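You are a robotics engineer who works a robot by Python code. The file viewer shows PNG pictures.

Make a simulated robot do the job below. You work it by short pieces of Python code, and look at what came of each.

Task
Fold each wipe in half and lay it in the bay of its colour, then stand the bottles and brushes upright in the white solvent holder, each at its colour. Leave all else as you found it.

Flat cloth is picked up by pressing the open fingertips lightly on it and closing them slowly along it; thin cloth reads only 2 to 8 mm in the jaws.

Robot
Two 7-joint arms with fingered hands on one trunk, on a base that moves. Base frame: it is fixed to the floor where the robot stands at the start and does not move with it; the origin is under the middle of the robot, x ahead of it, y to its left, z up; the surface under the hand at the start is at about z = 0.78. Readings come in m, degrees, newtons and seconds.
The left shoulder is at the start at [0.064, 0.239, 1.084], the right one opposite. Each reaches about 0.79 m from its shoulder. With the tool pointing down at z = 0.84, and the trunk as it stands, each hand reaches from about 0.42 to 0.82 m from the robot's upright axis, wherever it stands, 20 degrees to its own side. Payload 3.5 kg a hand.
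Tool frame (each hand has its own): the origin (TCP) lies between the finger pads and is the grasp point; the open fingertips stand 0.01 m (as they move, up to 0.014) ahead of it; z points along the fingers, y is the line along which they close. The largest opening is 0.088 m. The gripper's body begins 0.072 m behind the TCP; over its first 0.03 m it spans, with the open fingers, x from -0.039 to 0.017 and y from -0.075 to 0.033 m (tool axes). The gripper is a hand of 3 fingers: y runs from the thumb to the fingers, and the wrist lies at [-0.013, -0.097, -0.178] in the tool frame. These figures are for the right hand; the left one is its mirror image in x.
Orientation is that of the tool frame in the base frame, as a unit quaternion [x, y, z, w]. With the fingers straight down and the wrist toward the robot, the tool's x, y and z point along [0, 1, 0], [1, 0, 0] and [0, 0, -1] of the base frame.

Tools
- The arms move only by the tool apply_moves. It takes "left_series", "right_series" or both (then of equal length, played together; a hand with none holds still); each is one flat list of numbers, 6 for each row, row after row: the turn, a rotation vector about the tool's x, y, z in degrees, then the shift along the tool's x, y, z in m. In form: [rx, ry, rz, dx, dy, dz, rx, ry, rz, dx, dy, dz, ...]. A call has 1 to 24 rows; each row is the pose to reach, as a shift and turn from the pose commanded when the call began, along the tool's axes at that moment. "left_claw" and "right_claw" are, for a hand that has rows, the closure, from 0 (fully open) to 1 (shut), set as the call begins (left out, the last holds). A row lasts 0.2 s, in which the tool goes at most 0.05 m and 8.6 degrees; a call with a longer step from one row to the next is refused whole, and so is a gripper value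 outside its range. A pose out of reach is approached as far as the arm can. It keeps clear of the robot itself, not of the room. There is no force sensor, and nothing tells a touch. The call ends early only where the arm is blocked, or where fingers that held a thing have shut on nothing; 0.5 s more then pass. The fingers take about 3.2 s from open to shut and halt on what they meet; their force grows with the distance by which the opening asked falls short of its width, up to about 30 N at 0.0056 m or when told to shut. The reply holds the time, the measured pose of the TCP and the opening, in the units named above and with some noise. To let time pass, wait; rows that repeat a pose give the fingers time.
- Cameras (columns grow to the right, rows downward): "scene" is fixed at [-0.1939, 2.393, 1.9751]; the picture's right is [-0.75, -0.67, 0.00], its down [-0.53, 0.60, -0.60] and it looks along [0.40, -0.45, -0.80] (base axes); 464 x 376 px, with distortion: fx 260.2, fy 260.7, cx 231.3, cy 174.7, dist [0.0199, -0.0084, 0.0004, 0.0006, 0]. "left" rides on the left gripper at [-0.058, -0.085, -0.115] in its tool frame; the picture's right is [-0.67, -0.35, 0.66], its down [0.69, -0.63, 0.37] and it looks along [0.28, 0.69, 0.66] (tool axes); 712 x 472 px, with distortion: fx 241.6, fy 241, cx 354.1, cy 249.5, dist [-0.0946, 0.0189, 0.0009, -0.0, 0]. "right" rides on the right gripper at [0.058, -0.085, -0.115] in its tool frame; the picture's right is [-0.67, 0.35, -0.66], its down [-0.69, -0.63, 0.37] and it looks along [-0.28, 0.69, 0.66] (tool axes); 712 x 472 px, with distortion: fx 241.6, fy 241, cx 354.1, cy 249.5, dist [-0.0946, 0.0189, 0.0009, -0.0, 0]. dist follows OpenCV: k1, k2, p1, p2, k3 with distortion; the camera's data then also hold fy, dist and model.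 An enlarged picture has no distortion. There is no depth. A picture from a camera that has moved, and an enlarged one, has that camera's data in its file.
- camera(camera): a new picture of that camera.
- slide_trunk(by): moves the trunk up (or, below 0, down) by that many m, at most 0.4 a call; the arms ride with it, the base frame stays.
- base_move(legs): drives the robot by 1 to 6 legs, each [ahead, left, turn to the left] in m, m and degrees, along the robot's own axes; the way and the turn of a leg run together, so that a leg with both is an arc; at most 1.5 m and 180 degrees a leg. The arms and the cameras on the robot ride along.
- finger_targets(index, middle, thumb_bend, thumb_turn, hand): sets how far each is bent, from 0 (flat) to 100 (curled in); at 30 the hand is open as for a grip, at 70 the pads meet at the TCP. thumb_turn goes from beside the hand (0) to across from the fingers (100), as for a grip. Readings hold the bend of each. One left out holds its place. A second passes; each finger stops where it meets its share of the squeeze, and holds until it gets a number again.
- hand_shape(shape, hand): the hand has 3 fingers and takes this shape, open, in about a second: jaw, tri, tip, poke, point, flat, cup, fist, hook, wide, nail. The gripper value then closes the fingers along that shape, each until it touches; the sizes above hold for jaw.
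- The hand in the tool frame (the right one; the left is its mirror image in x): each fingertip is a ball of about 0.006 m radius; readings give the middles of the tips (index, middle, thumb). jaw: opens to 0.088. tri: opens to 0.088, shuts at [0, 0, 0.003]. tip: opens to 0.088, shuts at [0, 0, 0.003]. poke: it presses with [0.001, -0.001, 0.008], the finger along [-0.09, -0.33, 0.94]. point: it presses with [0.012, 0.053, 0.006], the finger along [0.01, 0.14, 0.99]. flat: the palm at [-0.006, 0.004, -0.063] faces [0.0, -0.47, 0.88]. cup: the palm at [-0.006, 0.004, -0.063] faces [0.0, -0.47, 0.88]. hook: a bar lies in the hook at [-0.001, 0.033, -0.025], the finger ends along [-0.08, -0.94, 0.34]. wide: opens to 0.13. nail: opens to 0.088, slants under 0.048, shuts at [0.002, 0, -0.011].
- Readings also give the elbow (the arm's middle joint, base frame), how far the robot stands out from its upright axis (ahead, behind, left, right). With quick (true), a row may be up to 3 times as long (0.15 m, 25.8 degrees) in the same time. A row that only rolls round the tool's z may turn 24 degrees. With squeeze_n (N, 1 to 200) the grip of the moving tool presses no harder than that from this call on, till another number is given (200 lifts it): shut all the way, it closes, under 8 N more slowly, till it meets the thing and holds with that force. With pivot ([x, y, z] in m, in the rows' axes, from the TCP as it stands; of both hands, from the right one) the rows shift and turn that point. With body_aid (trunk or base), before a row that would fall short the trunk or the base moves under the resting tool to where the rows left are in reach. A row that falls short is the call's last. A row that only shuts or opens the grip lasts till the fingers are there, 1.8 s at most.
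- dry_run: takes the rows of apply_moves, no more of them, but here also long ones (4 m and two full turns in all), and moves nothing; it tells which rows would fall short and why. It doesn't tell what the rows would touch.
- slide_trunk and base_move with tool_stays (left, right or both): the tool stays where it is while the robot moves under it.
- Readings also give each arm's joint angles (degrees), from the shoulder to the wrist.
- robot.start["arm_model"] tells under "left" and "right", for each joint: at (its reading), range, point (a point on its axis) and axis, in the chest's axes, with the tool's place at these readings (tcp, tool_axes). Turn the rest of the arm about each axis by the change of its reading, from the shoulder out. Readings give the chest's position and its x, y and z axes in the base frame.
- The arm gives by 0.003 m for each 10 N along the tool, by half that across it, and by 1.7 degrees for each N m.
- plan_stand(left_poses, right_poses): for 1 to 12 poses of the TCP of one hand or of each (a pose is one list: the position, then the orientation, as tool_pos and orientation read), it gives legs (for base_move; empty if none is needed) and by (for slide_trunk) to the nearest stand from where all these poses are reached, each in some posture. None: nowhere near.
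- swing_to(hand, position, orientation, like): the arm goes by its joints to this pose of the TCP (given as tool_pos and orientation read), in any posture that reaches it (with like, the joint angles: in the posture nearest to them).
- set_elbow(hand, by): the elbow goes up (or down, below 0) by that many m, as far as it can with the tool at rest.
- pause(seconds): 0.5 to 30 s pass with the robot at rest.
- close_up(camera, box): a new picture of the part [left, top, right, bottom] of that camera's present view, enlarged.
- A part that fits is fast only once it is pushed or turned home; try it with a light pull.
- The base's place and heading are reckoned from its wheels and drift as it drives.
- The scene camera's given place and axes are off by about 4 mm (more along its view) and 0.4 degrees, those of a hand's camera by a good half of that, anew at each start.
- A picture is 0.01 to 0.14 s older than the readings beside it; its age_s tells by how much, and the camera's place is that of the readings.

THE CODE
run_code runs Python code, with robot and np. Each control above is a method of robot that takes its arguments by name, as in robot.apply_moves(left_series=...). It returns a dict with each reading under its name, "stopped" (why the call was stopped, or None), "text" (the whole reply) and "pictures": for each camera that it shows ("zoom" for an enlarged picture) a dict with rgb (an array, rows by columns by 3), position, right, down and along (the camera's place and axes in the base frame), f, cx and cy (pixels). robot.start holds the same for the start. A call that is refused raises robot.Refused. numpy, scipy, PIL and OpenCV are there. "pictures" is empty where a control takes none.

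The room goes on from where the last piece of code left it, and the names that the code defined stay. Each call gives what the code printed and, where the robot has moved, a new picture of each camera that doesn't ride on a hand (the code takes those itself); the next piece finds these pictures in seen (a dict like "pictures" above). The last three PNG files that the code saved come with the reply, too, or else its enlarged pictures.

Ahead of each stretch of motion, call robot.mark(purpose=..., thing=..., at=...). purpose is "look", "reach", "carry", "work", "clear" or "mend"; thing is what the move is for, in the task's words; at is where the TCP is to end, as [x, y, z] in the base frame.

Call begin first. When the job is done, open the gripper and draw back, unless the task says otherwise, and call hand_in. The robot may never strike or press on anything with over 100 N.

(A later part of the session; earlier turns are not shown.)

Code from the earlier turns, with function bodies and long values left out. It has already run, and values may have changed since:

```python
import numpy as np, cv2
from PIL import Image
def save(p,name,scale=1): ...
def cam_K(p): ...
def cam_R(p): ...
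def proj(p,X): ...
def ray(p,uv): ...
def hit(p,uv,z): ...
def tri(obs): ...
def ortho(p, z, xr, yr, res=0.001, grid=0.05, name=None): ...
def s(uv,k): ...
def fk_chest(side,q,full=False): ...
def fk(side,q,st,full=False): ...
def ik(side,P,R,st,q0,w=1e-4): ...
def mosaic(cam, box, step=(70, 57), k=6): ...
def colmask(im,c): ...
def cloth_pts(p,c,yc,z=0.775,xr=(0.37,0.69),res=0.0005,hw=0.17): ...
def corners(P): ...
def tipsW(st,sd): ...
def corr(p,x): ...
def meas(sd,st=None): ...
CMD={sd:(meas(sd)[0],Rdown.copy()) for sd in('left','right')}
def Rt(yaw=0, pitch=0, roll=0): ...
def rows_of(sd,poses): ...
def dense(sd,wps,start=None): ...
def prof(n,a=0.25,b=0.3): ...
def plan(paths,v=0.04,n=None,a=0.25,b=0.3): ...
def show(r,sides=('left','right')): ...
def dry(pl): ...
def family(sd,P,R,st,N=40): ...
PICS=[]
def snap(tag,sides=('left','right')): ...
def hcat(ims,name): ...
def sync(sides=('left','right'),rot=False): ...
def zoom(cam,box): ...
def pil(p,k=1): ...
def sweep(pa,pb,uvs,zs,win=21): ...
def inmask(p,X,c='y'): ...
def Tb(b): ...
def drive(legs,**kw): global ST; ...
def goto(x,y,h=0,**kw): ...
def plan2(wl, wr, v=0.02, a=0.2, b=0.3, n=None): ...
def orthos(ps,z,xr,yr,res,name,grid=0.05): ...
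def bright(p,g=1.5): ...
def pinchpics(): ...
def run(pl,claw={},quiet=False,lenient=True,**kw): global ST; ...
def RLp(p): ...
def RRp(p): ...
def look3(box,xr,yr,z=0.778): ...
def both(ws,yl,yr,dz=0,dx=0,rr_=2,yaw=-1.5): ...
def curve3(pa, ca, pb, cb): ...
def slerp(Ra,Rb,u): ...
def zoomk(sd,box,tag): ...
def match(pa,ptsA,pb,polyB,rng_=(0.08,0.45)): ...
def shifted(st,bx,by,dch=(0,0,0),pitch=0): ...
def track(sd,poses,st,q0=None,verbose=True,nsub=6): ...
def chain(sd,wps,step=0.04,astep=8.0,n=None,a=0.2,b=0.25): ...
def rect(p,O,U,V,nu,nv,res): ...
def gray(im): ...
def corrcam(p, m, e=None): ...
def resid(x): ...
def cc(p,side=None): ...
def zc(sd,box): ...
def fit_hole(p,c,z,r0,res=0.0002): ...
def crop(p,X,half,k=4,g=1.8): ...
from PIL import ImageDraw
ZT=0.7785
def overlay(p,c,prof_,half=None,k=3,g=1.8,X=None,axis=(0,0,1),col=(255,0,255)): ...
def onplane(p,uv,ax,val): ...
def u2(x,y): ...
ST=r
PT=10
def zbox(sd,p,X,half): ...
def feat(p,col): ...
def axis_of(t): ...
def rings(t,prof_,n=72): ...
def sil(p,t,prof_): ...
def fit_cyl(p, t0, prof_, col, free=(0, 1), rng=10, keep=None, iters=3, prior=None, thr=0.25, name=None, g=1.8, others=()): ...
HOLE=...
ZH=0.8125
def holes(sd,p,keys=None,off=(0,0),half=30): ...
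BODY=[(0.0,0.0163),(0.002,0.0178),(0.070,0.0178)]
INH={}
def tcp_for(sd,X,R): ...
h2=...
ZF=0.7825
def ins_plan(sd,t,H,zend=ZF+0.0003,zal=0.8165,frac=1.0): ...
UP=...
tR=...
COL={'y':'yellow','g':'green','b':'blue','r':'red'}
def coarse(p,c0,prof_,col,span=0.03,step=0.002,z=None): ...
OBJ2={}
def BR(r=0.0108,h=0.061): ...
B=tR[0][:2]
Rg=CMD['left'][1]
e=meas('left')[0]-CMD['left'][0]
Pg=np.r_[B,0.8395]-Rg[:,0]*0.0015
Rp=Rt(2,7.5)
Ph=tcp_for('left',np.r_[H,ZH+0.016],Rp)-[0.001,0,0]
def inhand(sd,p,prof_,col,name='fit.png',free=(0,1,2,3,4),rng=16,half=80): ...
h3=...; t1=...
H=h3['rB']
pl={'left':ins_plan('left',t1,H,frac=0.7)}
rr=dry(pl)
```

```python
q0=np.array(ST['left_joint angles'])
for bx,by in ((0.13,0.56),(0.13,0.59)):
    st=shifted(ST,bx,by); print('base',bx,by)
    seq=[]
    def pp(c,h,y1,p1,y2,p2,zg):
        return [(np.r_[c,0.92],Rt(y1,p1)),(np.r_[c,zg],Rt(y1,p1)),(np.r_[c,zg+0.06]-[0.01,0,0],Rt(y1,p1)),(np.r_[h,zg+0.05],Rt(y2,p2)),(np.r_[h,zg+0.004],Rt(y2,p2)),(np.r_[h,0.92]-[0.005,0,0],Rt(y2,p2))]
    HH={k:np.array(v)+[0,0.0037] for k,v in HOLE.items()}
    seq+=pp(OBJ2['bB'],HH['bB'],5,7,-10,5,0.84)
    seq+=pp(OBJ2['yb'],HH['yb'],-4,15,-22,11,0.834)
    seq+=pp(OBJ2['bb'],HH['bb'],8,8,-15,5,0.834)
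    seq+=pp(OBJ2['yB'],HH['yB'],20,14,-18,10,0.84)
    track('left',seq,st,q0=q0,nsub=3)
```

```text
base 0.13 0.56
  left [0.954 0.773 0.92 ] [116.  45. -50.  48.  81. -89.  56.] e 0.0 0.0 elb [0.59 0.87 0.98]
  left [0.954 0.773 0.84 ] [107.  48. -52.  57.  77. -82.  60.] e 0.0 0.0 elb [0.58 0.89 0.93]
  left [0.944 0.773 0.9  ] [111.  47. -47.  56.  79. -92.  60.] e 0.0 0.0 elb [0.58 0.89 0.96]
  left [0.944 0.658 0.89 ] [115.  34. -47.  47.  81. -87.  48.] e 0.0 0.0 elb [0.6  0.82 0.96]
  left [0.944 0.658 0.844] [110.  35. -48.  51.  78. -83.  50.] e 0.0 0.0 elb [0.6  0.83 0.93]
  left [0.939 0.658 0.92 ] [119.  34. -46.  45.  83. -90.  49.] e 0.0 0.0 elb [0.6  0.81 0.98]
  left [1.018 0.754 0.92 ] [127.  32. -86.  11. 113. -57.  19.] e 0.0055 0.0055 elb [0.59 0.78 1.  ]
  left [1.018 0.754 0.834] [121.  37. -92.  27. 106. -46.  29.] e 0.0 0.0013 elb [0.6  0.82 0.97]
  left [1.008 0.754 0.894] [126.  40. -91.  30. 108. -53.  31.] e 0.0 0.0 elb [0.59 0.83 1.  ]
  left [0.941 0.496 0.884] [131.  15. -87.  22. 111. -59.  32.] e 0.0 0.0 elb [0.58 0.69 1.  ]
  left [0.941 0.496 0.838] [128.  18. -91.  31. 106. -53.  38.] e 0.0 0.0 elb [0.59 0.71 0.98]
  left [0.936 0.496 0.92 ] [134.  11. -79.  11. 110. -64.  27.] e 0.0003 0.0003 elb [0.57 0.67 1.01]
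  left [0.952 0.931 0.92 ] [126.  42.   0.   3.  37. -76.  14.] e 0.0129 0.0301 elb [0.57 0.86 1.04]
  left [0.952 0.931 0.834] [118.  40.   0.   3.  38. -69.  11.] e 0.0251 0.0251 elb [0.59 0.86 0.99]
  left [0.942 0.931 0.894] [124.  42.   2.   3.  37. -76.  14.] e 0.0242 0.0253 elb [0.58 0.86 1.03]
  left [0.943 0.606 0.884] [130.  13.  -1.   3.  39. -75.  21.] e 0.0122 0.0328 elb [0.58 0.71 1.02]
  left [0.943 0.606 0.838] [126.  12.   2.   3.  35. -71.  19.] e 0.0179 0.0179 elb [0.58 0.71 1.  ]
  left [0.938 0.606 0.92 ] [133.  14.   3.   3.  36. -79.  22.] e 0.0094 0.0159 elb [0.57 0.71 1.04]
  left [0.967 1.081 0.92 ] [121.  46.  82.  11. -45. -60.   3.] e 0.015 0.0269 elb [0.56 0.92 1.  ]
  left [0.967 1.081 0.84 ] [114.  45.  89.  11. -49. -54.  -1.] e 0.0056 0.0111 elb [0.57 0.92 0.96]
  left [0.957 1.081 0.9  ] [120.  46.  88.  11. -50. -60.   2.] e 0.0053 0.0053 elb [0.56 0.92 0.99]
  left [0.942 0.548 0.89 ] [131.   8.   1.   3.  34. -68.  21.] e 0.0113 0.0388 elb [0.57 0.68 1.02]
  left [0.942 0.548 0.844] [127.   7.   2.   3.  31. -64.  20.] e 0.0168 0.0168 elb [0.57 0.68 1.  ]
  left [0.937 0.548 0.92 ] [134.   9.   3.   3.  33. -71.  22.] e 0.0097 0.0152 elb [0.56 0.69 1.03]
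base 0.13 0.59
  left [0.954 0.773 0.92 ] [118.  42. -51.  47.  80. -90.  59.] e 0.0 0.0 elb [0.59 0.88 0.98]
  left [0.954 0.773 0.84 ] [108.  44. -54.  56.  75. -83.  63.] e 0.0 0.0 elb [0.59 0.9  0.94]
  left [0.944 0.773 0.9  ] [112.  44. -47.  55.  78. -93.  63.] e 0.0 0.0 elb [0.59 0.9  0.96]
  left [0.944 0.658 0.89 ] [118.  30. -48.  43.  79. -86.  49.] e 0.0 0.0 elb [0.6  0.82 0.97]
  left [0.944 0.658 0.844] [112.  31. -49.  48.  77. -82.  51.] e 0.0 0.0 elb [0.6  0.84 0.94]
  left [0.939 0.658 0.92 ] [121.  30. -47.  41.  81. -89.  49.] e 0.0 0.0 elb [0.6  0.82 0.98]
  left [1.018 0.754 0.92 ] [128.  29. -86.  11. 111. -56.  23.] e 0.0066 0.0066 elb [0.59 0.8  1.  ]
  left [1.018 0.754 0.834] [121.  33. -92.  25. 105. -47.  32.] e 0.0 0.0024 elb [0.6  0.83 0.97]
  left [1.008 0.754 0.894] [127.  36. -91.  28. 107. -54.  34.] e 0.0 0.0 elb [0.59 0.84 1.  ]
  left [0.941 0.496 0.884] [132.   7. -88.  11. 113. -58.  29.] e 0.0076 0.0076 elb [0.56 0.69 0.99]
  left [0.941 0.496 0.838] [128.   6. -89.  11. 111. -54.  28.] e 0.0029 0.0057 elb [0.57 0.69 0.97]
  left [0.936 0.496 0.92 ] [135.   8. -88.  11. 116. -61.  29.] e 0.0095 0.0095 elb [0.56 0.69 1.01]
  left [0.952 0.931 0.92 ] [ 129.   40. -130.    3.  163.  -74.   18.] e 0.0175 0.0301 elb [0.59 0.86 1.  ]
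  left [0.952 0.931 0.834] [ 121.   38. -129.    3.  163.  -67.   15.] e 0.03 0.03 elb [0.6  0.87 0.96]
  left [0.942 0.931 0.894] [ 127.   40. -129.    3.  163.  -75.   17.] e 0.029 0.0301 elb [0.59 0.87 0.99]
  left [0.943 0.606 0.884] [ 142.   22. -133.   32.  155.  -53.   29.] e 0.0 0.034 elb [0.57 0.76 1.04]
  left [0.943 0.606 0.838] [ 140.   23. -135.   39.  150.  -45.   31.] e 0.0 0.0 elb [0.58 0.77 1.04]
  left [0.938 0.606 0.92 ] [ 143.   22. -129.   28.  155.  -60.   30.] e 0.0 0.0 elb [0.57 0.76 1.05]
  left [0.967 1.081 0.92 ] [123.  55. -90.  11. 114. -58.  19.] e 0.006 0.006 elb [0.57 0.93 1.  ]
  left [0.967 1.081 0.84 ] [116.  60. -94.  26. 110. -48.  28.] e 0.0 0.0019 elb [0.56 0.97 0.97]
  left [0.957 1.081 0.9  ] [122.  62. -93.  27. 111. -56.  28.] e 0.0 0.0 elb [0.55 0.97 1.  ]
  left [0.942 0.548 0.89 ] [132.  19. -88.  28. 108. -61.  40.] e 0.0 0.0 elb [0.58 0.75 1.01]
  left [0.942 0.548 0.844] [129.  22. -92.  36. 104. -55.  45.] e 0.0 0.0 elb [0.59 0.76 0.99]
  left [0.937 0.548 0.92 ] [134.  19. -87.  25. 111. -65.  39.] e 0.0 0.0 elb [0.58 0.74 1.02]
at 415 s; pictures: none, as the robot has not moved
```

```python
P0,R0=CMD['left']
wl=[(P0+[-0.002,0,0.04],None),(P0+[-0.008,-0.002,0.08],Rt(2,8)),([0.895,0.245,0.938],Rt(4,8))]
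pL=chain('left',wl,step=0.04)
pR=chain('right',[([0.675,-0.205,0.94],Rt(0,4,0))],n=len(pL))
pl={'left':pL,'right':pR}; print(len(pL))
track('left',pL[-1:],ST); track('right',pR[-1:],ST)
rr=dry(pl)
if 'every row' in rr['text']:
    robot.mark(purpose='clear',thing='red bottle',at=[0.895,0.245,0.938])
    run({'left':[CMD['left']]},claw={'left':0.40},quiet=True)
    run(pl)
    o=snap('after_rB'); save(o['left'],'l.png',1.5)
```

```text
6
  left [0.895 0.245 0.938] [115.  51. -50.  63.  85. -96.  66.] e 0.0 0.0 elb [0.55 0.38 0.98]
  right [ 0.675 -0.205  0.94 ] [ 169.   93. -120.  121. -116.   81. -144.] e 0.0 0.0 elb [ 0.38 -0.43  1.09]
every row is in reach
left fingertips at the last pose, as now bent (base frame): [[0.914, 0.241, 0.935], [0.914, 0.255, 0.935], [0.873, 0.242, 0.93]]
right fingertips at the last pose, as now bent (base frame): [[0.695, -0.2, 0.937], [0.696, -0.214, 0.937], [0.656, -0.204, 0.935]]
t 417.9 stopped: None base [0.1049, 0.0444, 0.6]
left [0.8948 0.2439 0.9357] err [-0.2 -1.1 -2.3] [-0.2  0.1 -0. ] w 0.0526 q [115.8, 51.7, -52.2, 63.8, 86.3, -95.5, 67.0] elb [0.546, 0.386, 0.984]
   tips [[-0.0056, 0.0318, 0.003], [0.0097, 0.0313, 0.0021], [-0.0001, -0.0331, 0.0035]] [46.0, 46.0, 46.0, 99.0]
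right [ 0.6759 -0.2048  0.9388] err [ 0.9  0.2 -1.2] [0.2 0.3 0. ] w 0.0286 q [156.9, 95.2, -104.8, 120.8, -118.4, 85.9, -146.1] elb [0.379, -0.435, 1.072]
   tips [[0.0049, 0.0187, 0.0031], [-0.0081, 0.02, 0.0033], [-0.0001, -0.0192, 0.0017]] [59.0, 58.0, 57.0, 100.0]
at 418 s; pictures: scene, l.png
```

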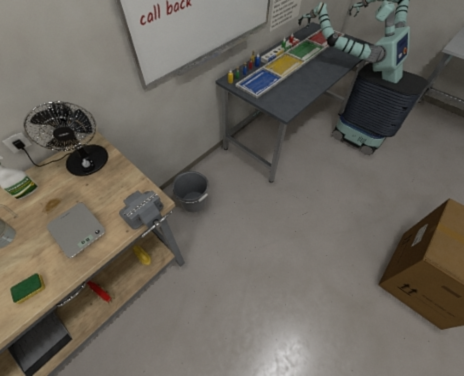

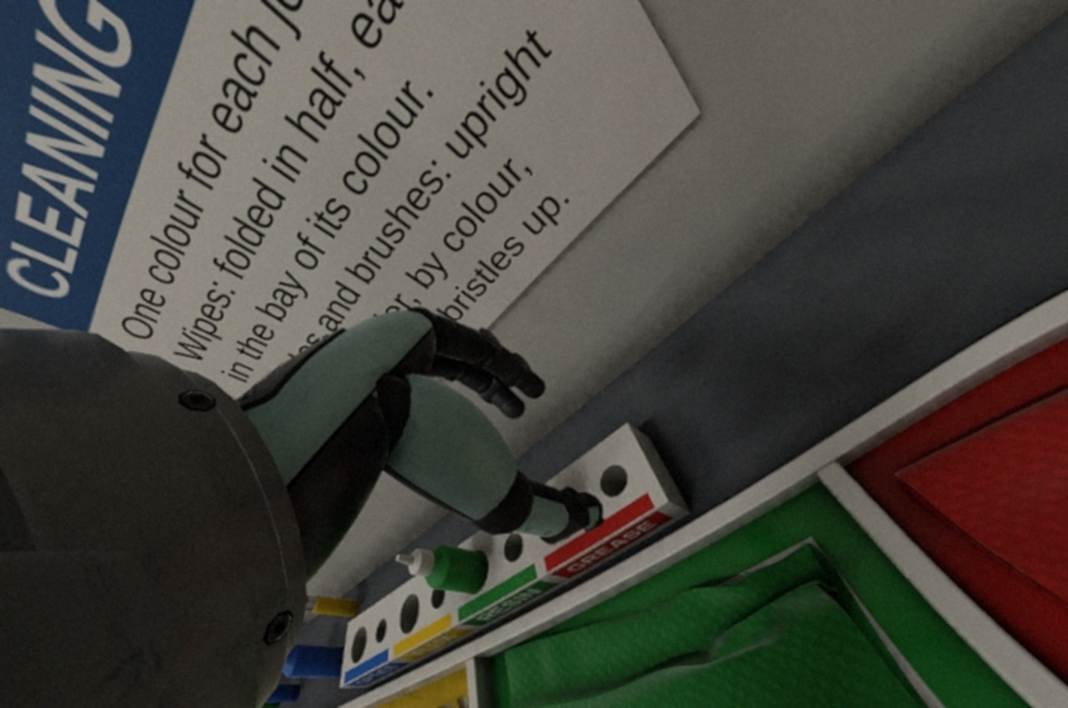

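```python
robot.mark(purpose='reach',thing='blue bottle',at=[0.954,0.773,0.84])
goto(0.13,0.575); sync(rot=False)
o=snap('bB_hover'); p=cc(o['left']); save(o['left'],'l.png',1.5); save(o['right'],'r.png',1.5)
def locate(sd,p,k,c0=None,half=55,span=0.012,name=None,keep=None):
    c0=OBJ2[k] if c0 is None else c0; pr=BODY if k[1]=='B' else BR()
    z=zbox(sd,p,np.r_[c0,0.82],half); c=coarse(z,c0,pr,COL[k[0]],span=span) if span else c0
    f=fit_cyl(z,[c[0],c[1],ZT,0,0],pr,COL[k[0]],rng=10,name=name,keep=keep); print(k,np.round(c,3),f[0][:2],'d',((f[0][:2]-OBJ2[k])*1000).round(1),round(f[1],2),f[2]); return f[0][:2]
cB=locate('left',p,'bB',name='fit.png'); cy=locate('left',p,'yb')
h4=holes('left',p,keys=['bB','bb','yB','yb'],off=(0,0.002))
print('right cam'); h4r=holes('right',cc(o['right']),keys=['bB','bb','yB','yb','gb','rb'],off=(0,0.002))
```

```text
t 421.3 stopped: None base [0.1307, 0.5656, 0.6]
left [0.9221 0.7689 0.9348] err [ 1.3  2.7 -3.2] [-0.1  0.4 -0. ] w 0.0526 q [115.8, 51.7, -52.2, 63.7, 86.4, -95.5, 66.8] elb [0.572, 0.91, 0.984]
   tips [[-0.0056, 0.0318, 0.003], [0.0097, 0.0313, 0.0021], [-0.0001, -0.0331, 0.0035]] [46.0, 46.0, 46.0, 99.0]
right [0.7027 0.3196 0.9387] err [ 1.9  3.4 -1.3] [0.1 0.4 0.1] w 0.0286 q [157.0, 95.2, -104.8, 120.9, -118.5, 86.0, -146.1] elb [0.406, 0.088, 1.072]
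   tips [[0.0049, 0.0187, 0.0031], [-0.0081, 0.02, 0.0033], [-0.0001, -0.0192, 0.0017]] [59.0, 58.0, 57.0, 100.0]
bB [0.956 0.773] [0.955  0.7725] d [ 1.  -0.7] 0.23 [139]
yb [1.02  0.754] [1.0187 0.7534] d [ 0.7 -0.6] 0.28 [136]
bB [0.9441 0.658 ] d [0.3 3.6] r 0.019 res 0.06 60
bb [0.9433 0.6059] d [0.5 3.5] r 0.0121 res 0.04 60
yB [0.9426 0.5478] d [0.9 3.4] r 0.0191 res 0.07 58
right cam
bB [0.9444 0.6578] d [0.6 3.4] r 0.0189 res 0.08 60
bb [0.9437 0.6059] d [0.9 3.5] r 0.012 res 0.05 60
yB [0.9428 0.5478] d [1.1 3.4] r 0.019 res 0.07 60
yb [0.9423 0.4959] d [1.6 3.5] r 0.012 res 0.04 60
gb [0.9409 0.3856] d [2.1 3.1] r 0.0121 res 0.04 60
rb [0.9396 0.2752] d [2.9 2.9] r 0.0121 res 0.04 60
at 421 s; pictures: scene, l.png, r.png, fit.png
```

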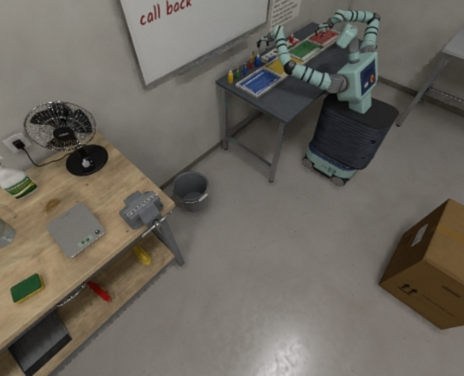

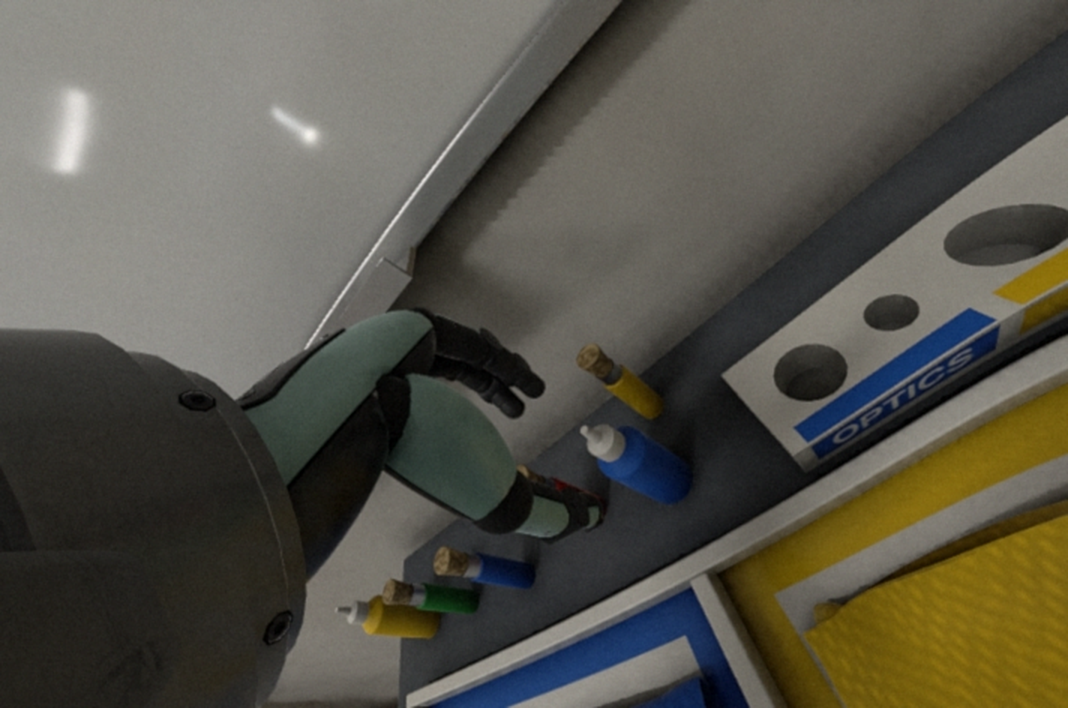

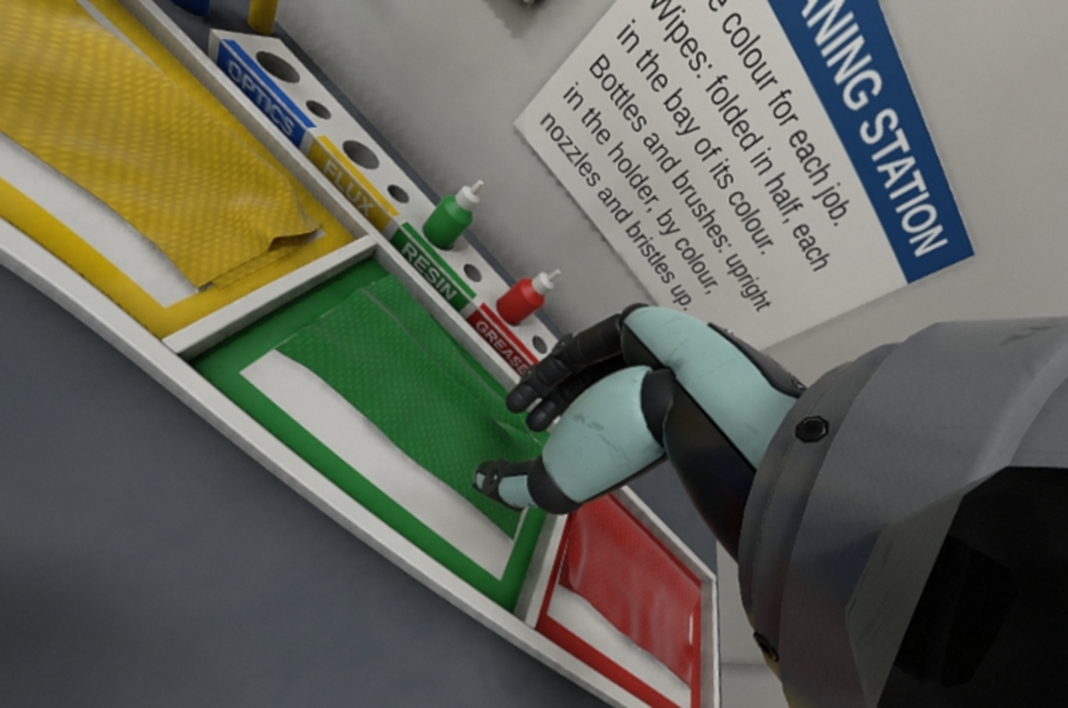

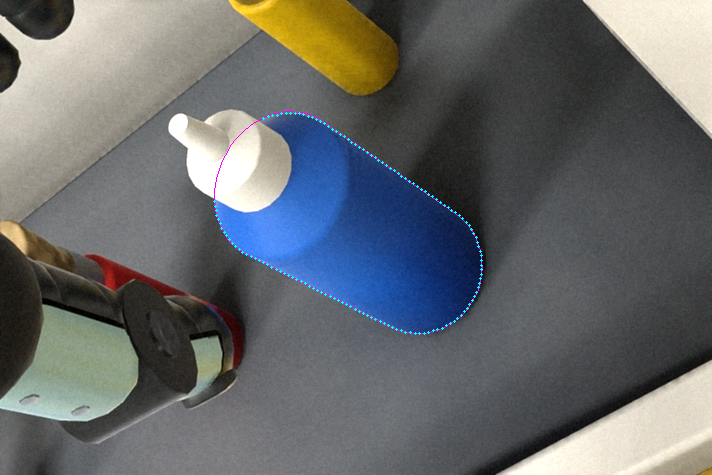

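```python
OBJ2['bB']=cB; OBJ2['yb']=cy
for k in ('bb','gb','yB'): 
    try: OBJ2[k]=locate('left',p,k,half=40)
    except Exception as e: print(k,e)
B=cB; Rg=Rt(5,8)
Pg=np.r_[B,0.839]-Rg[:,0]*0.0015-[0.0003,0,0]
pl={'left':chain('left',[(Pg+[-0.003,0,0.068],Rg),(Pg+[0,0,0.04],None),(Pg,None)],step=0.03)}
print([np.round(x[0],3).tolist() for x in pl['left']])
rr=dry(pl)
if 'every row' in rr['text']:
    robot.mark(purpose='reach',thing='blue bottle',at=Pg.tolist())
    run(pl)
    r=run({'left':[CMD['left']]},claw={'left':1.0},squeeze_n=12)
    o=snap('bB_grip',('left',)); p=cc(o['left'])
    z=zbox('left',p,np.r_[B,0.83],80)
    f=fit_cyl(z,[B[0],B[1],ZT,0,0],BODY,'blue',free=(0,1,3,4),rng=14,name='fit.png'); print(f)
    Pm,Rm=meas('left'); INH['left']=(Rm.T@(f[0][:3]-Pm),Rm.T@axis_of(f[0])); print(INH)
```

```text
bb [0.952 0.929] [0.9528 0.9302] d [ 0.7 -0.8] 0.4 [148]
gb [0.959 1.007] [0.9594 1.0085] d [ 0.8 -0.5] 0.47 [136]
yB [0.967 1.081] [0.9667 1.0804] d [-0.4 -1.1] 0.27 [96]
[[0.937, 0.77, 0.927], [0.952, 0.771, 0.906], [0.955, 0.771, 0.879], [0.955, 0.771, 0.852], [0.955, 0.771, 0.839]]
every row is in reach
left fingertips at the last pose, as now bent (base frame): [[0.987, 0.768, 0.84], [0.986, 0.783, 0.84], [0.923, 0.769, 0.832]]
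t 423.1 stopped: None base [0.1307, 0.5654, 0.6]
left [0.9547 0.7714 0.8385] err [-0.2  0.4 -0.5] [-0.   0.5 -0.1] w 0.0526 q [107.4, 47.4, -53.6, 58.6, 76.3, -82.3, 62.5] elb [0.581, 0.9, 0.937]
   tips [[-0.0056, 0.0318, 0.003], [0.0097, 0.0313, 0.0021], [-0.0001, -0.0331, 0.0035]] [46.0, 46.0, 46.0, 99.0]
t 424.7 stopped: None base [0.1307, 0.5654, 0.6]
left [0.955  0.7711 0.8386] err [ 0.1  0.1 -0.4] [-0.   0.5 -0.1] w 0.0297 q [107.5, 47.3, -53.6, 58.4, 76.3, -82.3, 62.4] elb [0.581, 0.9, 0.937]
   tips [[-0.0047, 0.0201, 0.0029], [0.0096, 0.0187, 0.0028], [0.0002, -0.0221, 0.0031]] [58.0, 58.0, 56.0, 100.0]
(array([ 0.9558,  0.7722,  0.7785, -0.0302,  0.0007]), 0.26538434957507206, [98])
{'left': (array([ 0.0011, -0.007 ,  0.0597]), array([ 0.0034,  0.1002, -0.995 ]))}
at 425 s; pictures: scene, fit.png
```

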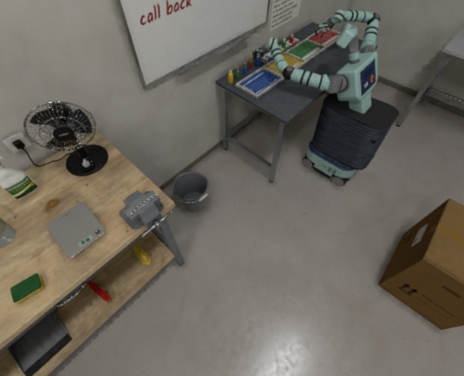

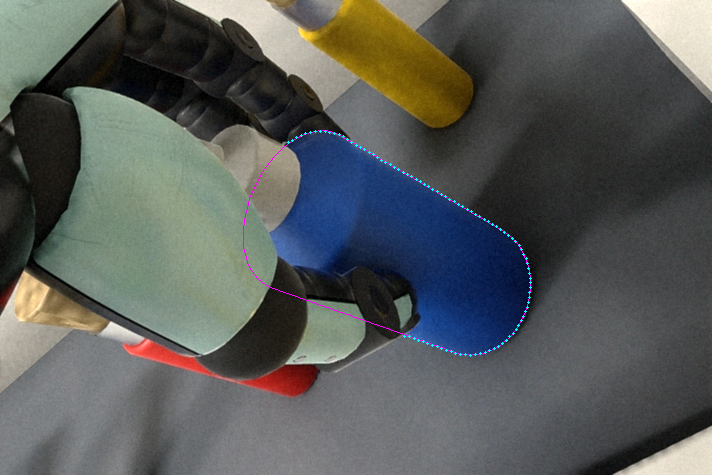

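```python
Rp=Rt(-10,5); H=h4['bB']
Ph=tcp_for('left',np.r_[H,ZH+0.013],Rp)
pl={'left':chain('left',[(Pg+[-0.004,0,0.028],None),([0.944,0.735,0.893],Rt(0,7)),(Ph+[0,0.025,0.006],Rt(-7,5.5)),(Ph,Rp)],step=0.035)}
print([np.round(x[0],3).tolist() for x in pl['left']])
rr=dry(pl)
if 'every row' in rr['text']:
    robot.mark(purpose='carry',thing='blue bottle',at=(Ph-[0,0,0.043]).tolist())
    run(pl)
    o=snap('bB_over'); p=cc(o['left']); save(o['left'],'l.png',1.5)
    t1,t2=inhand('left',p,BODY,'blue')
    h5=holes('left',p,keys=['bB','bb','yB'],off=(0,0.004))
    pr=cc(o['right']); zr=zbox('right',pr,t1[:3]+[0,0,0.03],35); zl=zbox('left',p,t1[:3]+[0,0,0.025],80)
    print('two views',fit_cyl(zl,t1,BODY,'blue',free=(0,1,2,3,4),others=[zr],name='fit.png'))
```

```text
[[0.953, 0.771, 0.856], [0.947, 0.76, 0.883], [0.944, 0.731, 0.893], [0.945, 0.7, 0.892], [0.946, 0.67, 0.889], [0.946, 0.657, 0.886]]
every row is in reach
left fingertips at the last pose, as now bent (base frame): [[0.965, 0.649, 0.884], [0.966, 0.664, 0.884], [0.924, 0.661, 0.882]]
t 426.5 stopped: None base [0.1307, 0.5654, 0.6]
left [0.9468 0.6559 0.8859] err [ 1.2 -0.7  0.3] [0.1 0.4 0. ] w 0.0286 q [117.0, 33.5, -50.2, 45.1, 82.6, -85.6, 49.1] elb [0.595, 0.819, 0.967]
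   tips [[-0.0047, 0.0183, 0.0032], [0.0096, 0.0187, 0.0028], [0.0, -0.0219, 0.0026]] [58.0, 58.0, 56.0, 100.0]
pred [0.9449 0.6573 0.8258 0.0197 0.    ]
fixed z (array([ 0.9452,  0.6575,  0.8258,  0.0064, -0.0023]), 0.23870253353896942, [100])
free (array([ 0.945 ,  0.6574,  0.8265, -0.003 , -0.0033]), 0.2731988131919252, [99])
bB [0.944  0.6578] d [0.2 3.4] r 0.019 res 0.1 50
bb [0.9434 0.6058] d [0.6 3.4] r 0.0121 res 0.05 60
yB [0.9425 0.5478] d [0.8 3.4] r 0.019 res 0.07 60
two views (array([0.945 , 0.6572, 0.8257, 0.0526, 0.013 ]), 0.6167760405552372, [100, 95])
at 427 s; pictures: scene, l.png, fit.png
```

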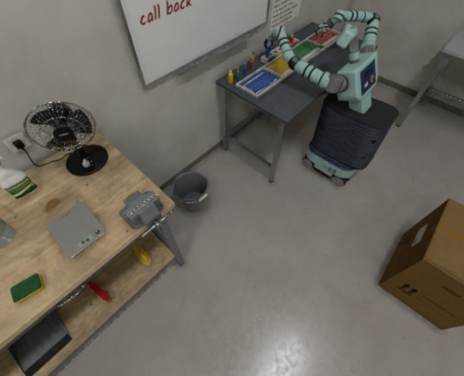

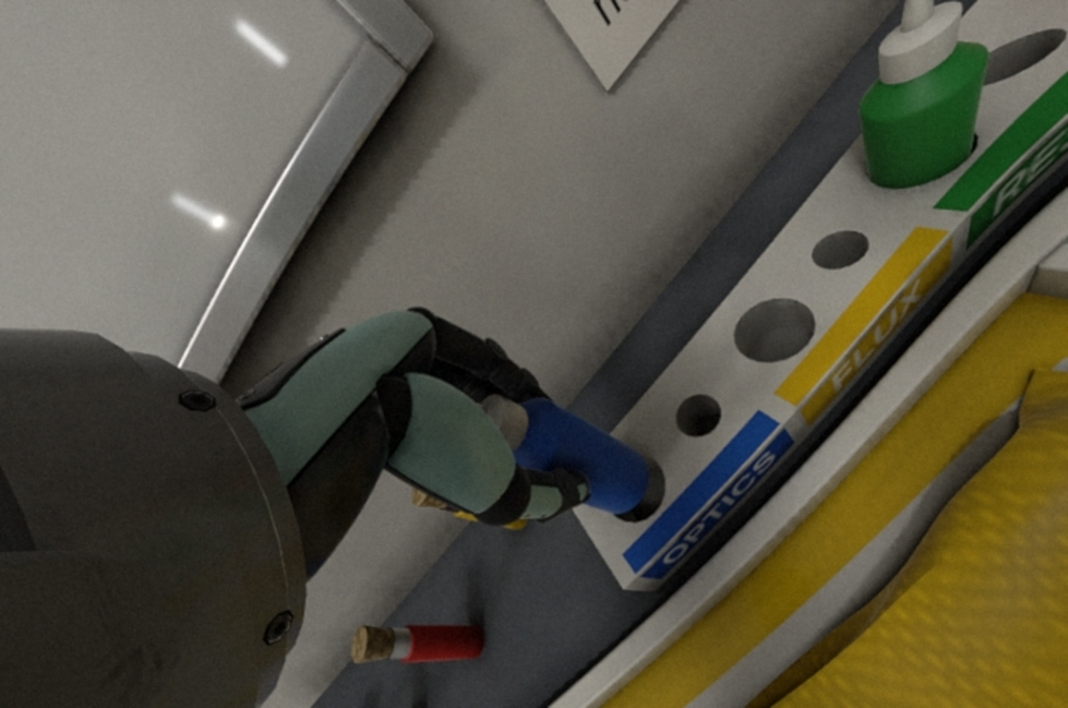

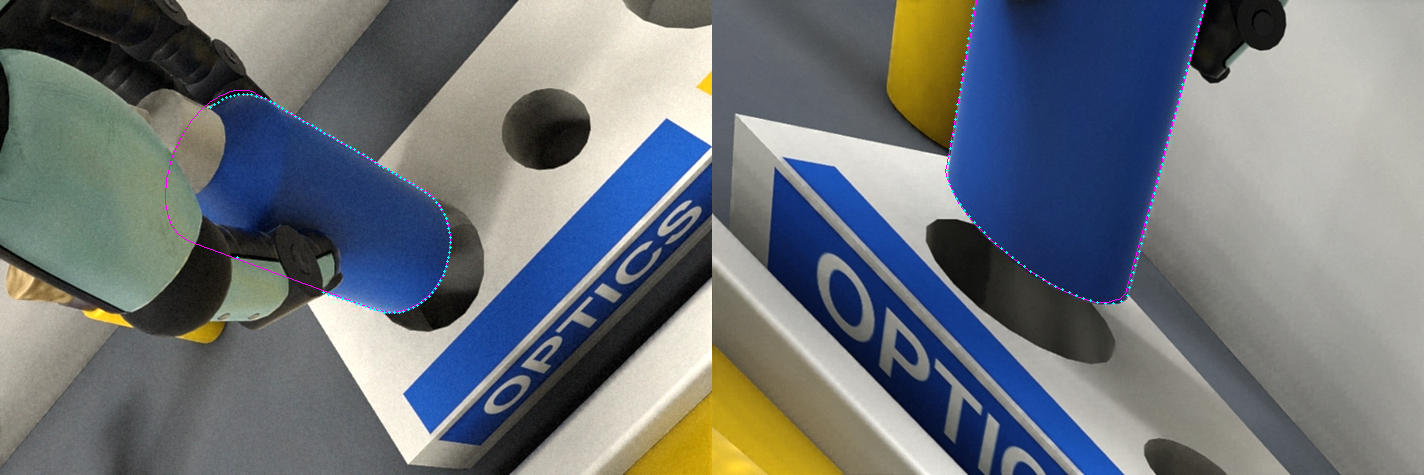

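```python
H=h5['bB']; t=np.array([0.9451,0.6574,0.8258,0.025,0.004])
pl={'left':ins_plan('left',t,H,frac=0.7)}
rr=dry(pl)
if 'every row' in rr['text']:
    robot.mark(purpose='carry',thing='blue bottle',at=pl['left'][-1][0].tolist())
    run(pl)
    o=snap('bB_in'); p=cc(o['left']); pr=cc(o['right'])
    z=zbox('left',p,np.r_[H,0.82],80); zr=zbox('right',pr,np.r_[H,0.83],35)
    print(fit_cyl(z,[H[0],H[1],ZF,0,0],UP,'blue',free=(0,1,2),rng=14,others=[zr],name='fit.png'))
# next: yellow brush
By=OBJ2['yb']; P0,R0=CMD['left']
for pt,yw in ((18,-6),(20,-6)):
    Rg=Rt(yw,pt); print(pt,yw)
    track('left',[(P0+[-0.002,0,0.04],R0),(P0+[-0.004,0.005,0.078],Rt(-9,8)),([0.985,0.74,0.915],Rg),(np.r_[By-[0.006,0],0.893],Rg),(np.r_[By,0.87],Rg),(np.r_[By,0.832],Rg),(np.r_[By-[0.01,0],0.875],Rg),([0.88,0.74,0.89],Rg),([0.87,0.52,0.89],Rt(-22,pt-3)),([0.9416,0.496,0.88],Rt(-22,pt-4)),([0.9416,0.496,0.836],Rt(-22,pt-4))],ST)
```

```text
every row is in reach
left fingertips at the last pose, as now bent (base frame): [[0.962, 0.649, 0.842], [0.964, 0.664, 0.842], [0.922, 0.661, 0.838]]
t 428.3 stopped: None base [0.1307, 0.5654, 0.6]
left [0.9437 0.6568 0.8432] err [ 0.2 -0.1  0.6] [0.  0.7 0. ] w 0.0286 q [112.3, 36.4, -54.3, 52.9, 80.8, -81.0, 52.9] elb [0.595, 0.84, 0.944]
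   tips [[-0.0047, 0.0183, 0.0032], [0.0096, 0.0187, 0.0028], [0.0, -0.0219, 0.0026]] [58.0, 58.0, 56.0, 100.0]
(array([0.9442, 0.6587, 0.7817, 0.    , 0.    ]), 0.8623407390003308, [90, 111])
18 -6
  left [0.941 0.657 0.883] [116.  37. -53.  51.  83. -84.  52.] e 0.0 0.0 elb [0.6  0.83 0.96]
  left [0.939 0.662 0.921] [118.  38. -52.  51.  84. -86.  53.] e 0.0 0.0 elb [0.6  0.84 0.98]
  left [0.985 0.74  0.915] [113.  44. -51.  51.  75. -70.  45.] e 0.0 0.0 elb [0.59 0.88 0.96]
  left [1.013 0.753 0.893] [115.  39. -51.  35.  75. -61.  32.] e 0.0 0.0 elb [0.6  0.84 0.96]
  left [1.019 0.753 0.87 ] [114.  37. -52.  32.  75. -58.  30.] e 0.0 0.0 elb [0.6  0.84 0.95]
  left [1.019 0.753 0.832] [109.  38. -53.  36.  72. -54.  32.] e 0.0 0.0 elb [0.6  0.85 0.93]
  left [1.009 0.753 0.875] [112.  41. -52.  40.  74. -61.  36.] e 0.0 0.0 elb [0.59 0.86 0.95]
  left [0.88 0.74 0.89] [103.  62. -51.  92.  75. -82.  72.] e 0.0 0.0 elb [0.55 0.97 0.94]
  left [0.87 0.52 0.89] [115.  33. -57.  73.  75. -81.  67.] e 0.0 0.0 elb [0.6  0.82 0.95]
  left [0.942 0.496 0.88 ] [123.  17. -57.  32.  77. -65.  40.] e 0.0 0.0 elb [0.59 0.72 0.97]
  left [0.942 0.496 0.836] [118.  18. -59.  37.  73. -62.  44.] e 0.0 0.0 elb [0.59 0.73 0.94]
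20 -6
  left [0.941 0.657 0.883] [116.  37. -53.  51.  83. -84.  52.] e 0.0 0.0 elb [0.6  0.83 0.96]
  left [0.939 0.662 0.921] [118.  38. -52.  51.  84. -86.  53.] e 0.0 0.0 elb [0.6  0.84 0.98]
  left [0.985 0.74  0.915] [111.  45. -49.  54.  71. -69.  46.] e 0.0 0.0 elb [0.59 0.88 0.95]
  left [1.013 0.753 0.893] [113.  40. -49.  39.  72. -61.  35.] e 0.0 0.0 elb [0.6  0.86 0.95]
  left [1.019 0.753 0.87 ] [111.  39. -50.  37.  71. -57.  33.] e 0.0 0.0 elb [0.6  0.85 0.94]
  left [1.019 0.753 0.832] [107.  39. -51.  40.  68. -54.  35.] e 0.0 0.0 elb [0.6  0.86 0.92]
  left [1.009 0.753 0.875] [109.  41. -49.  44.  70. -60.  38.] e 0.0 0.0 elb [0.59 0.87 0.94]
  left [0.88 0.74 0.89] [100.  61. -48.  94.  72. -82.  72.] e 0.0 0.0 elb [0.55 0.97 0.93]
  left [0.87 0.52 0.89] [112.  33. -54.  75.  71. -81.  67.] e 0.0 0.0 elb [0.6  0.82 0.94]
  left [0.942 0.496 0.88 ] [121.  18. -56.  38.  74. -64.  44.] e 0.0 0.0 elb [0.59 0.73 0.96]
  left [0.942 0.496 0.836] [116.  19. -58.  42.  70. -61.  46.] e 0.0 0.0 elb [0.6  0.74 0.94]
at 428 s; pictures: scene, fit.png
```

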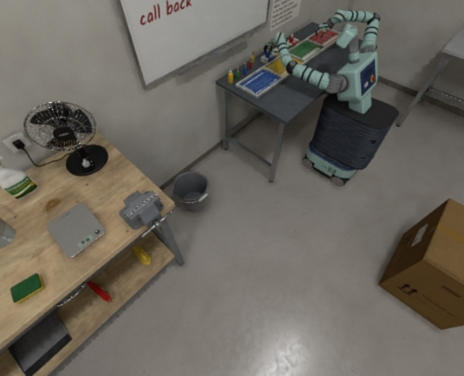

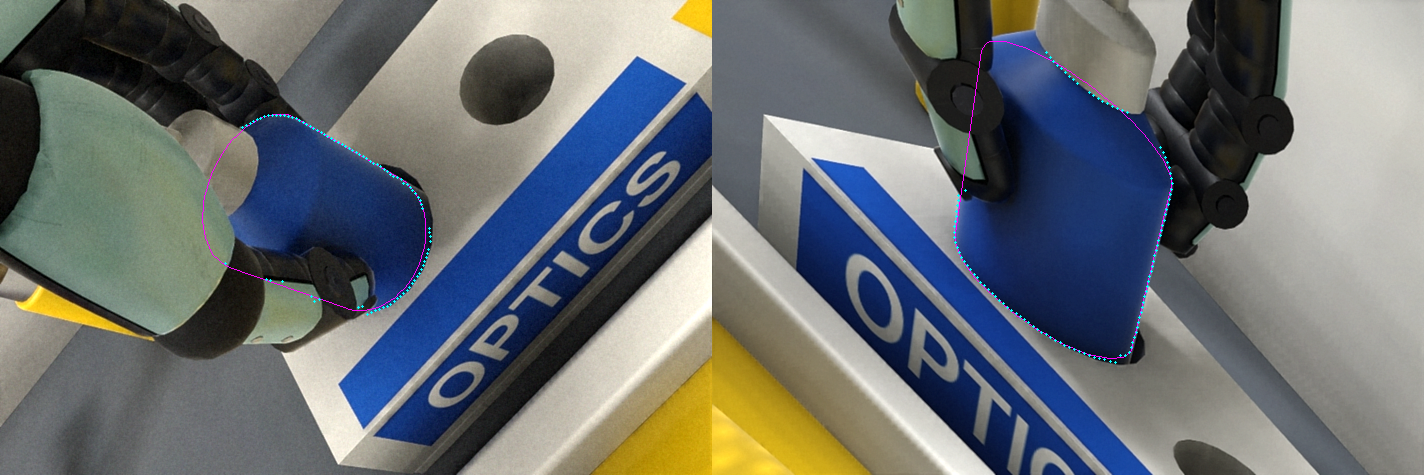

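```python
ph=cc([x for x in PICS if x['tag']=='bB_hover' and x['side']=='left'][-1]); pv=cc([x for x in PICS if x['tag']=='bB_over' and x['side']=='left'][-1]); pg=cc([x for x in PICS if x['tag']=='gb_hover'][-1]); prh=cc([x for x in PICS if x['tag']=='rb_hover'][-1])
print('table far edge',hit(ph,s([(740,290),(560,440),(440,535)],1.5),ZT).round(3))
ims=[]
for pp_ in (ph,pg,prh):
    im=pil(bright(pp_,1.6)).resize((1424,944),Image.LANCZOS); d=ImageDraw.Draw(im)
    for x_,z_,col in ((1.03,1.0,(255,0,255)),(1.075,1.0,(0,255,255)),(1.075,ZT,(255,255,0))):
        for y_ in np.arange(0.77,1.2,0.02):
            u=(proj(pp_,np.array([x_,y_,z_]))+0.5)*2-0.5; d.ellipse([u[0]-2,u[1]-2,u[0]+2,u[1]+2],fill=col)
    ims.append(im)
hcat([ims[0].crop((350,150,950,750)),ims[1].crop((300,100,900,700)),ims[2].crop((400,0,1000,600))],'tr.png')
```

```text
table far edge [[1.059 0.634 0.778]
 [1.057 0.851 0.778]
 [1.058 1.06  0.778]]
at 428 s; pictures: tr.png
```

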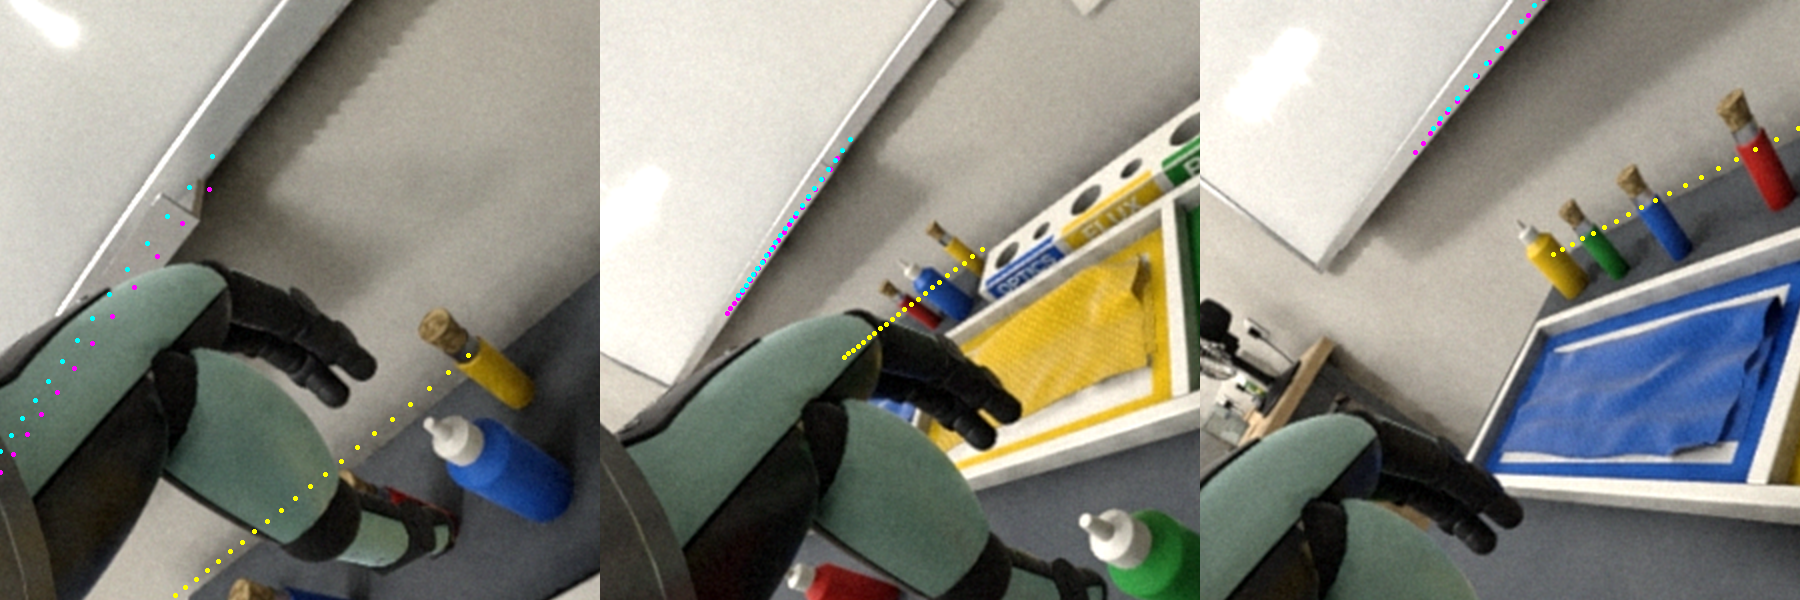

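```python
def P_(tag,sd='left'): return cc([x for x in PICS if x['tag']==tag and x['side']==sd][-1])
print('poster corner',tri([(P_('gb_over'),s((455,305),1.5)),(P_('bB_over'),s((607,90),1.5)),(P_('gb_hover'),s((592,85),1.5)),(P_('bB_hover','right'),s((514,127),1.5))]))
print('tray corner',tri([(ph,s((548,369),2)),(pg,s((536,266),2))]))
print('tray lip',tri([(ph,s((511,344),2)),(pg,s((523,256),2))]))
print('board corner',tri([(P_('gb_over'),s((291,293),1.5)),(P_('bB_over'),s((433,38),1.5)),(P_('gb_hover'),s((504,65),1.5))]))
```

```text
poster corner (array([1.0758, 0.4767, 0.9062]), [0.0016455080688333001, 0.0013758722627863296, 0.001497651836175147, 0.0010044562317217843])
tray corner (array([1.0366, 0.7861, 0.9958]), [0.0011161286240967527, 0.0011161286240969493])
tray lip (array([1.0375, 0.7867, 1.014 ]), [0.0007864194698768591, 0.0007864194698764195])
board corner (array([1.07  , 0.5391, 0.9981]), [0.0008062548144770885, 0.0005131655911451992, 0.0011708313560834553])
at 428 s; pictures: none, as the robot has not moved
```

```python
By=np.array([1.0185,0.7536]); Rg=Rt(-6,17); P0,R0=CMD['left']
def grasp_pose(sd,B,R,z):
    off=R[:,0]*(0.0018 if sd=='left' else -0.0018)+R[:,2]*0.003
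    return np.r_[B-off[:2],z]
Pg=grasp_pose('left',By,Rg,0.833)
wp=[(P0+[-0.001,0,0.035],None),(P0+[0.0,0.004,0.068],Rt(-9,6)),([0.975,0.715,0.915],Rt(-7,15)),(Pg+[-0.008,-0.001,0.057],Rg),(Pg+[-0.001,0,0.032],Rg),(Pg,Rg)]
pl={'left':chain('left',wp,step=0.028)}
for P,R in pl['left']: print(P.round(3),round(float(np.degrees(np.arccos(-R[2,2]))),1))
track('left',pl['left'][-4:],ST,nsub=4); rr=dry(pl)
if 'every row' in rr['text']:
    robot.mark(purpose='clear',thing='blue bottle',at=wp[1][0].tolist())
    run({'left':[CMD['left']]},claw={'left':0.46},quiet=True); print(ST['left_grip_width'])
    robot.mark(purpose='reach',thing='yellow brush',at=Pg.tolist())
    run(pl)
    o=snap('yb_at'); p=cc(o['left']); save(o['left'],'l.png',1.5)
    c=locate('left',p,'yb',half=60,span=0,name='fit.png')
    Pm,Rm=meas('left'); print('brush in tool',Rm.T@(np.r_[c,Pm[2]-0.003]-Pm))
```

```text
[0.943 0.657 0.854] 6.0
[0.942 0.657 0.875] 6.0
[0.943 0.659 0.902] 5.7
[0.952 0.677 0.913] 9.0
[0.966 0.701 0.915] 12.8
[0.981 0.723 0.914] 16.0
[0.998 0.742 0.903] 16.9
[1.012 0.751 0.883] 17.0
[1.017 0.752 0.858] 17.0
[1.017 0.752 0.841] 17.0
[1.017 0.752 0.833] 17.0
  left [1.012 0.751 0.883] [115.  38. -52.  34.  76. -61.  32.] e 0.0 0.0 elb [0.6  0.84 0.96]
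  left [1.017 0.752 0.858] [113.  37. -52.  33.  75. -58.  31.] e 0.0 0.0 elb [0.6  0.84 0.95]
  left [1.017 0.752 0.841] [111.  37. -53.  34.  74. -56.  31.] e 0.0 0.0 elb [0.6  0.84 0.94]
  left [1.017 0.752 0.833] [110.  37. -53.  34.  73. -56.  32.] e 0.0 0.0 elb [0.6  0.84 0.93]
every row is in reach
left fingertips at the last pose, as now bent (base frame): [[1.036, 0.745, 0.835], [1.037, 0.76, 0.835], [0.997, 0.754, 0.823]]
0.0456
t 433.0 stopped: None base [0.1307, 0.5654, 0.6]
left [1.0173 0.7524 0.832 ] err [-0.1  0.5 -1. ] [ 0.2  0.5 -0. ] w 0.0459 q [109.7, 36.6, -49.6, 34.8, 71.3, -57.6, 31.9] elb [0.594, 0.845, 0.933]
   tips [[-0.0053, 0.0286, 0.0033], [0.01, 0.0292, 0.0033], [-0.0005, -0.0297, 0.0037]] [49.0, 49.0, 49.0, 100.0]
yb [1.019 0.753] [1.0188 0.7531] d [ 0.1 -0.3] 0.41 [127]
brush in tool [0.0009 0.0005 0.0033]
at 433 s; pictures: scene, l.png, fit.png
```

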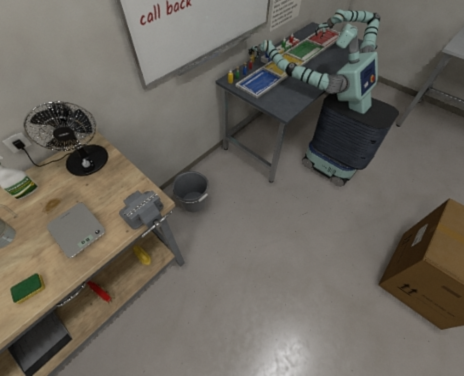

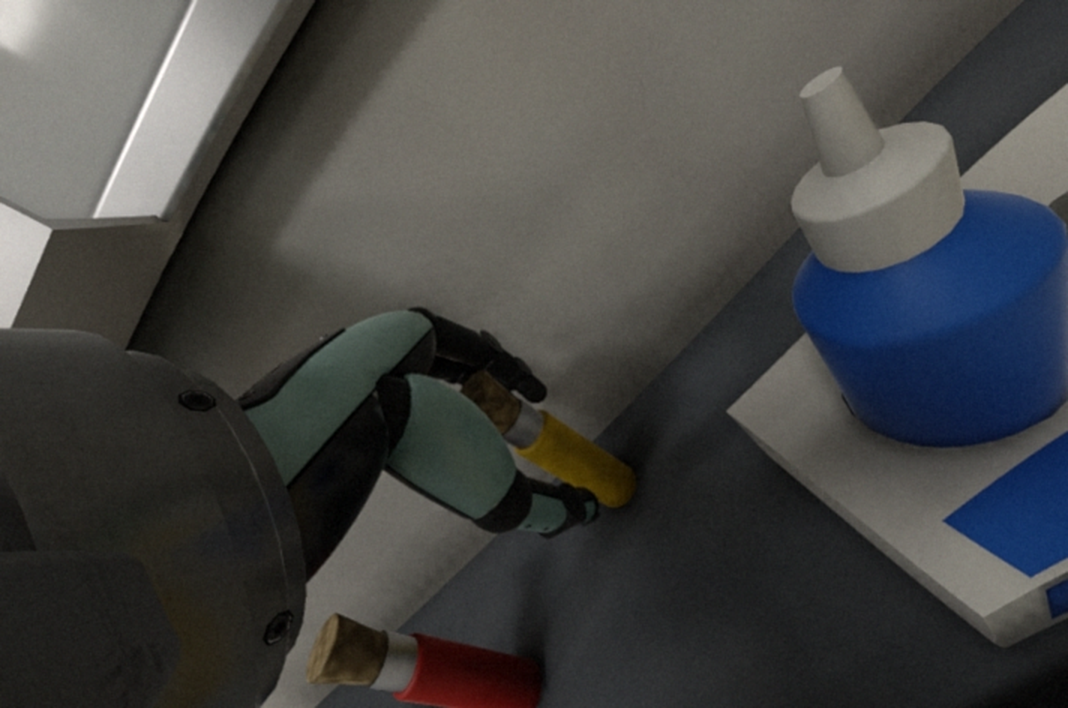

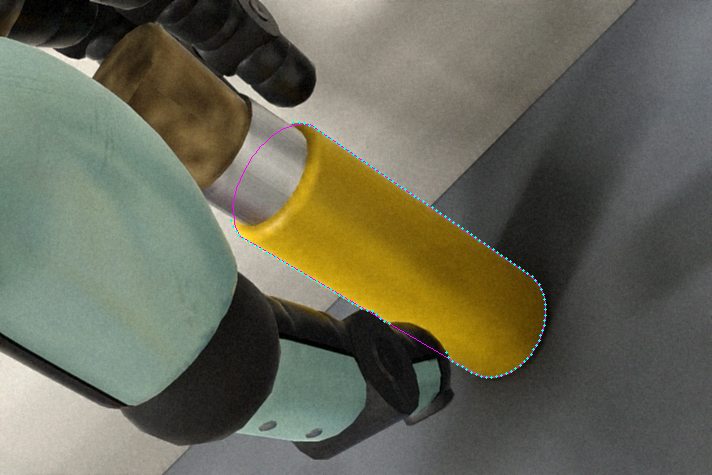

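```python
r=run({'left':[CMD['left']]},claw={'left':1.0},squeeze_n=10)
o=snap('yb_grip',('left',)); p=cc(o['left'])
z=zbox('left',p,np.r_[c,0.825],60)
f=fit_cyl(z,[c[0],c[1],ZT,0,0],BR(),'yellow',free=(0,1,3,4),rng=25,iters=5,name='fit.png'); print(f)
Pm,Rm=meas('left'); INH['left']=(Rm.T@(f[0][:3]-Pm),Rm.T@axis_of(f[0])); print(INH)
```

```text
t 435.1 stopped: None base [0.1307, 0.5654, 0.6]
left [1.0172 0.7526 0.8324] err [-0.2  0.7 -0.6] [0.  0.5 0. ] w 0.0151 q [109.6, 36.7, -49.6, 34.9, 71.4, -57.7, 31.9] elb [0.594, 0.846, 0.933]
   tips [[-0.0048, 0.0132, 0.0034], [0.0095, 0.0126, 0.0031], [-0.0002, -0.0163, 0.0022]] [64.0, 64.0, 62.0, 100.0]
(array([ 1.0212,  0.7543,  0.7785, -0.0409,  0.0099]), 0.3349017536515966, [106])
{'left': (array([ 0.0022, -0.0117,  0.0528]), array([ 0.0051,  0.2444, -0.9697]))}
at 435 s; pictures: scene, fit.png
```

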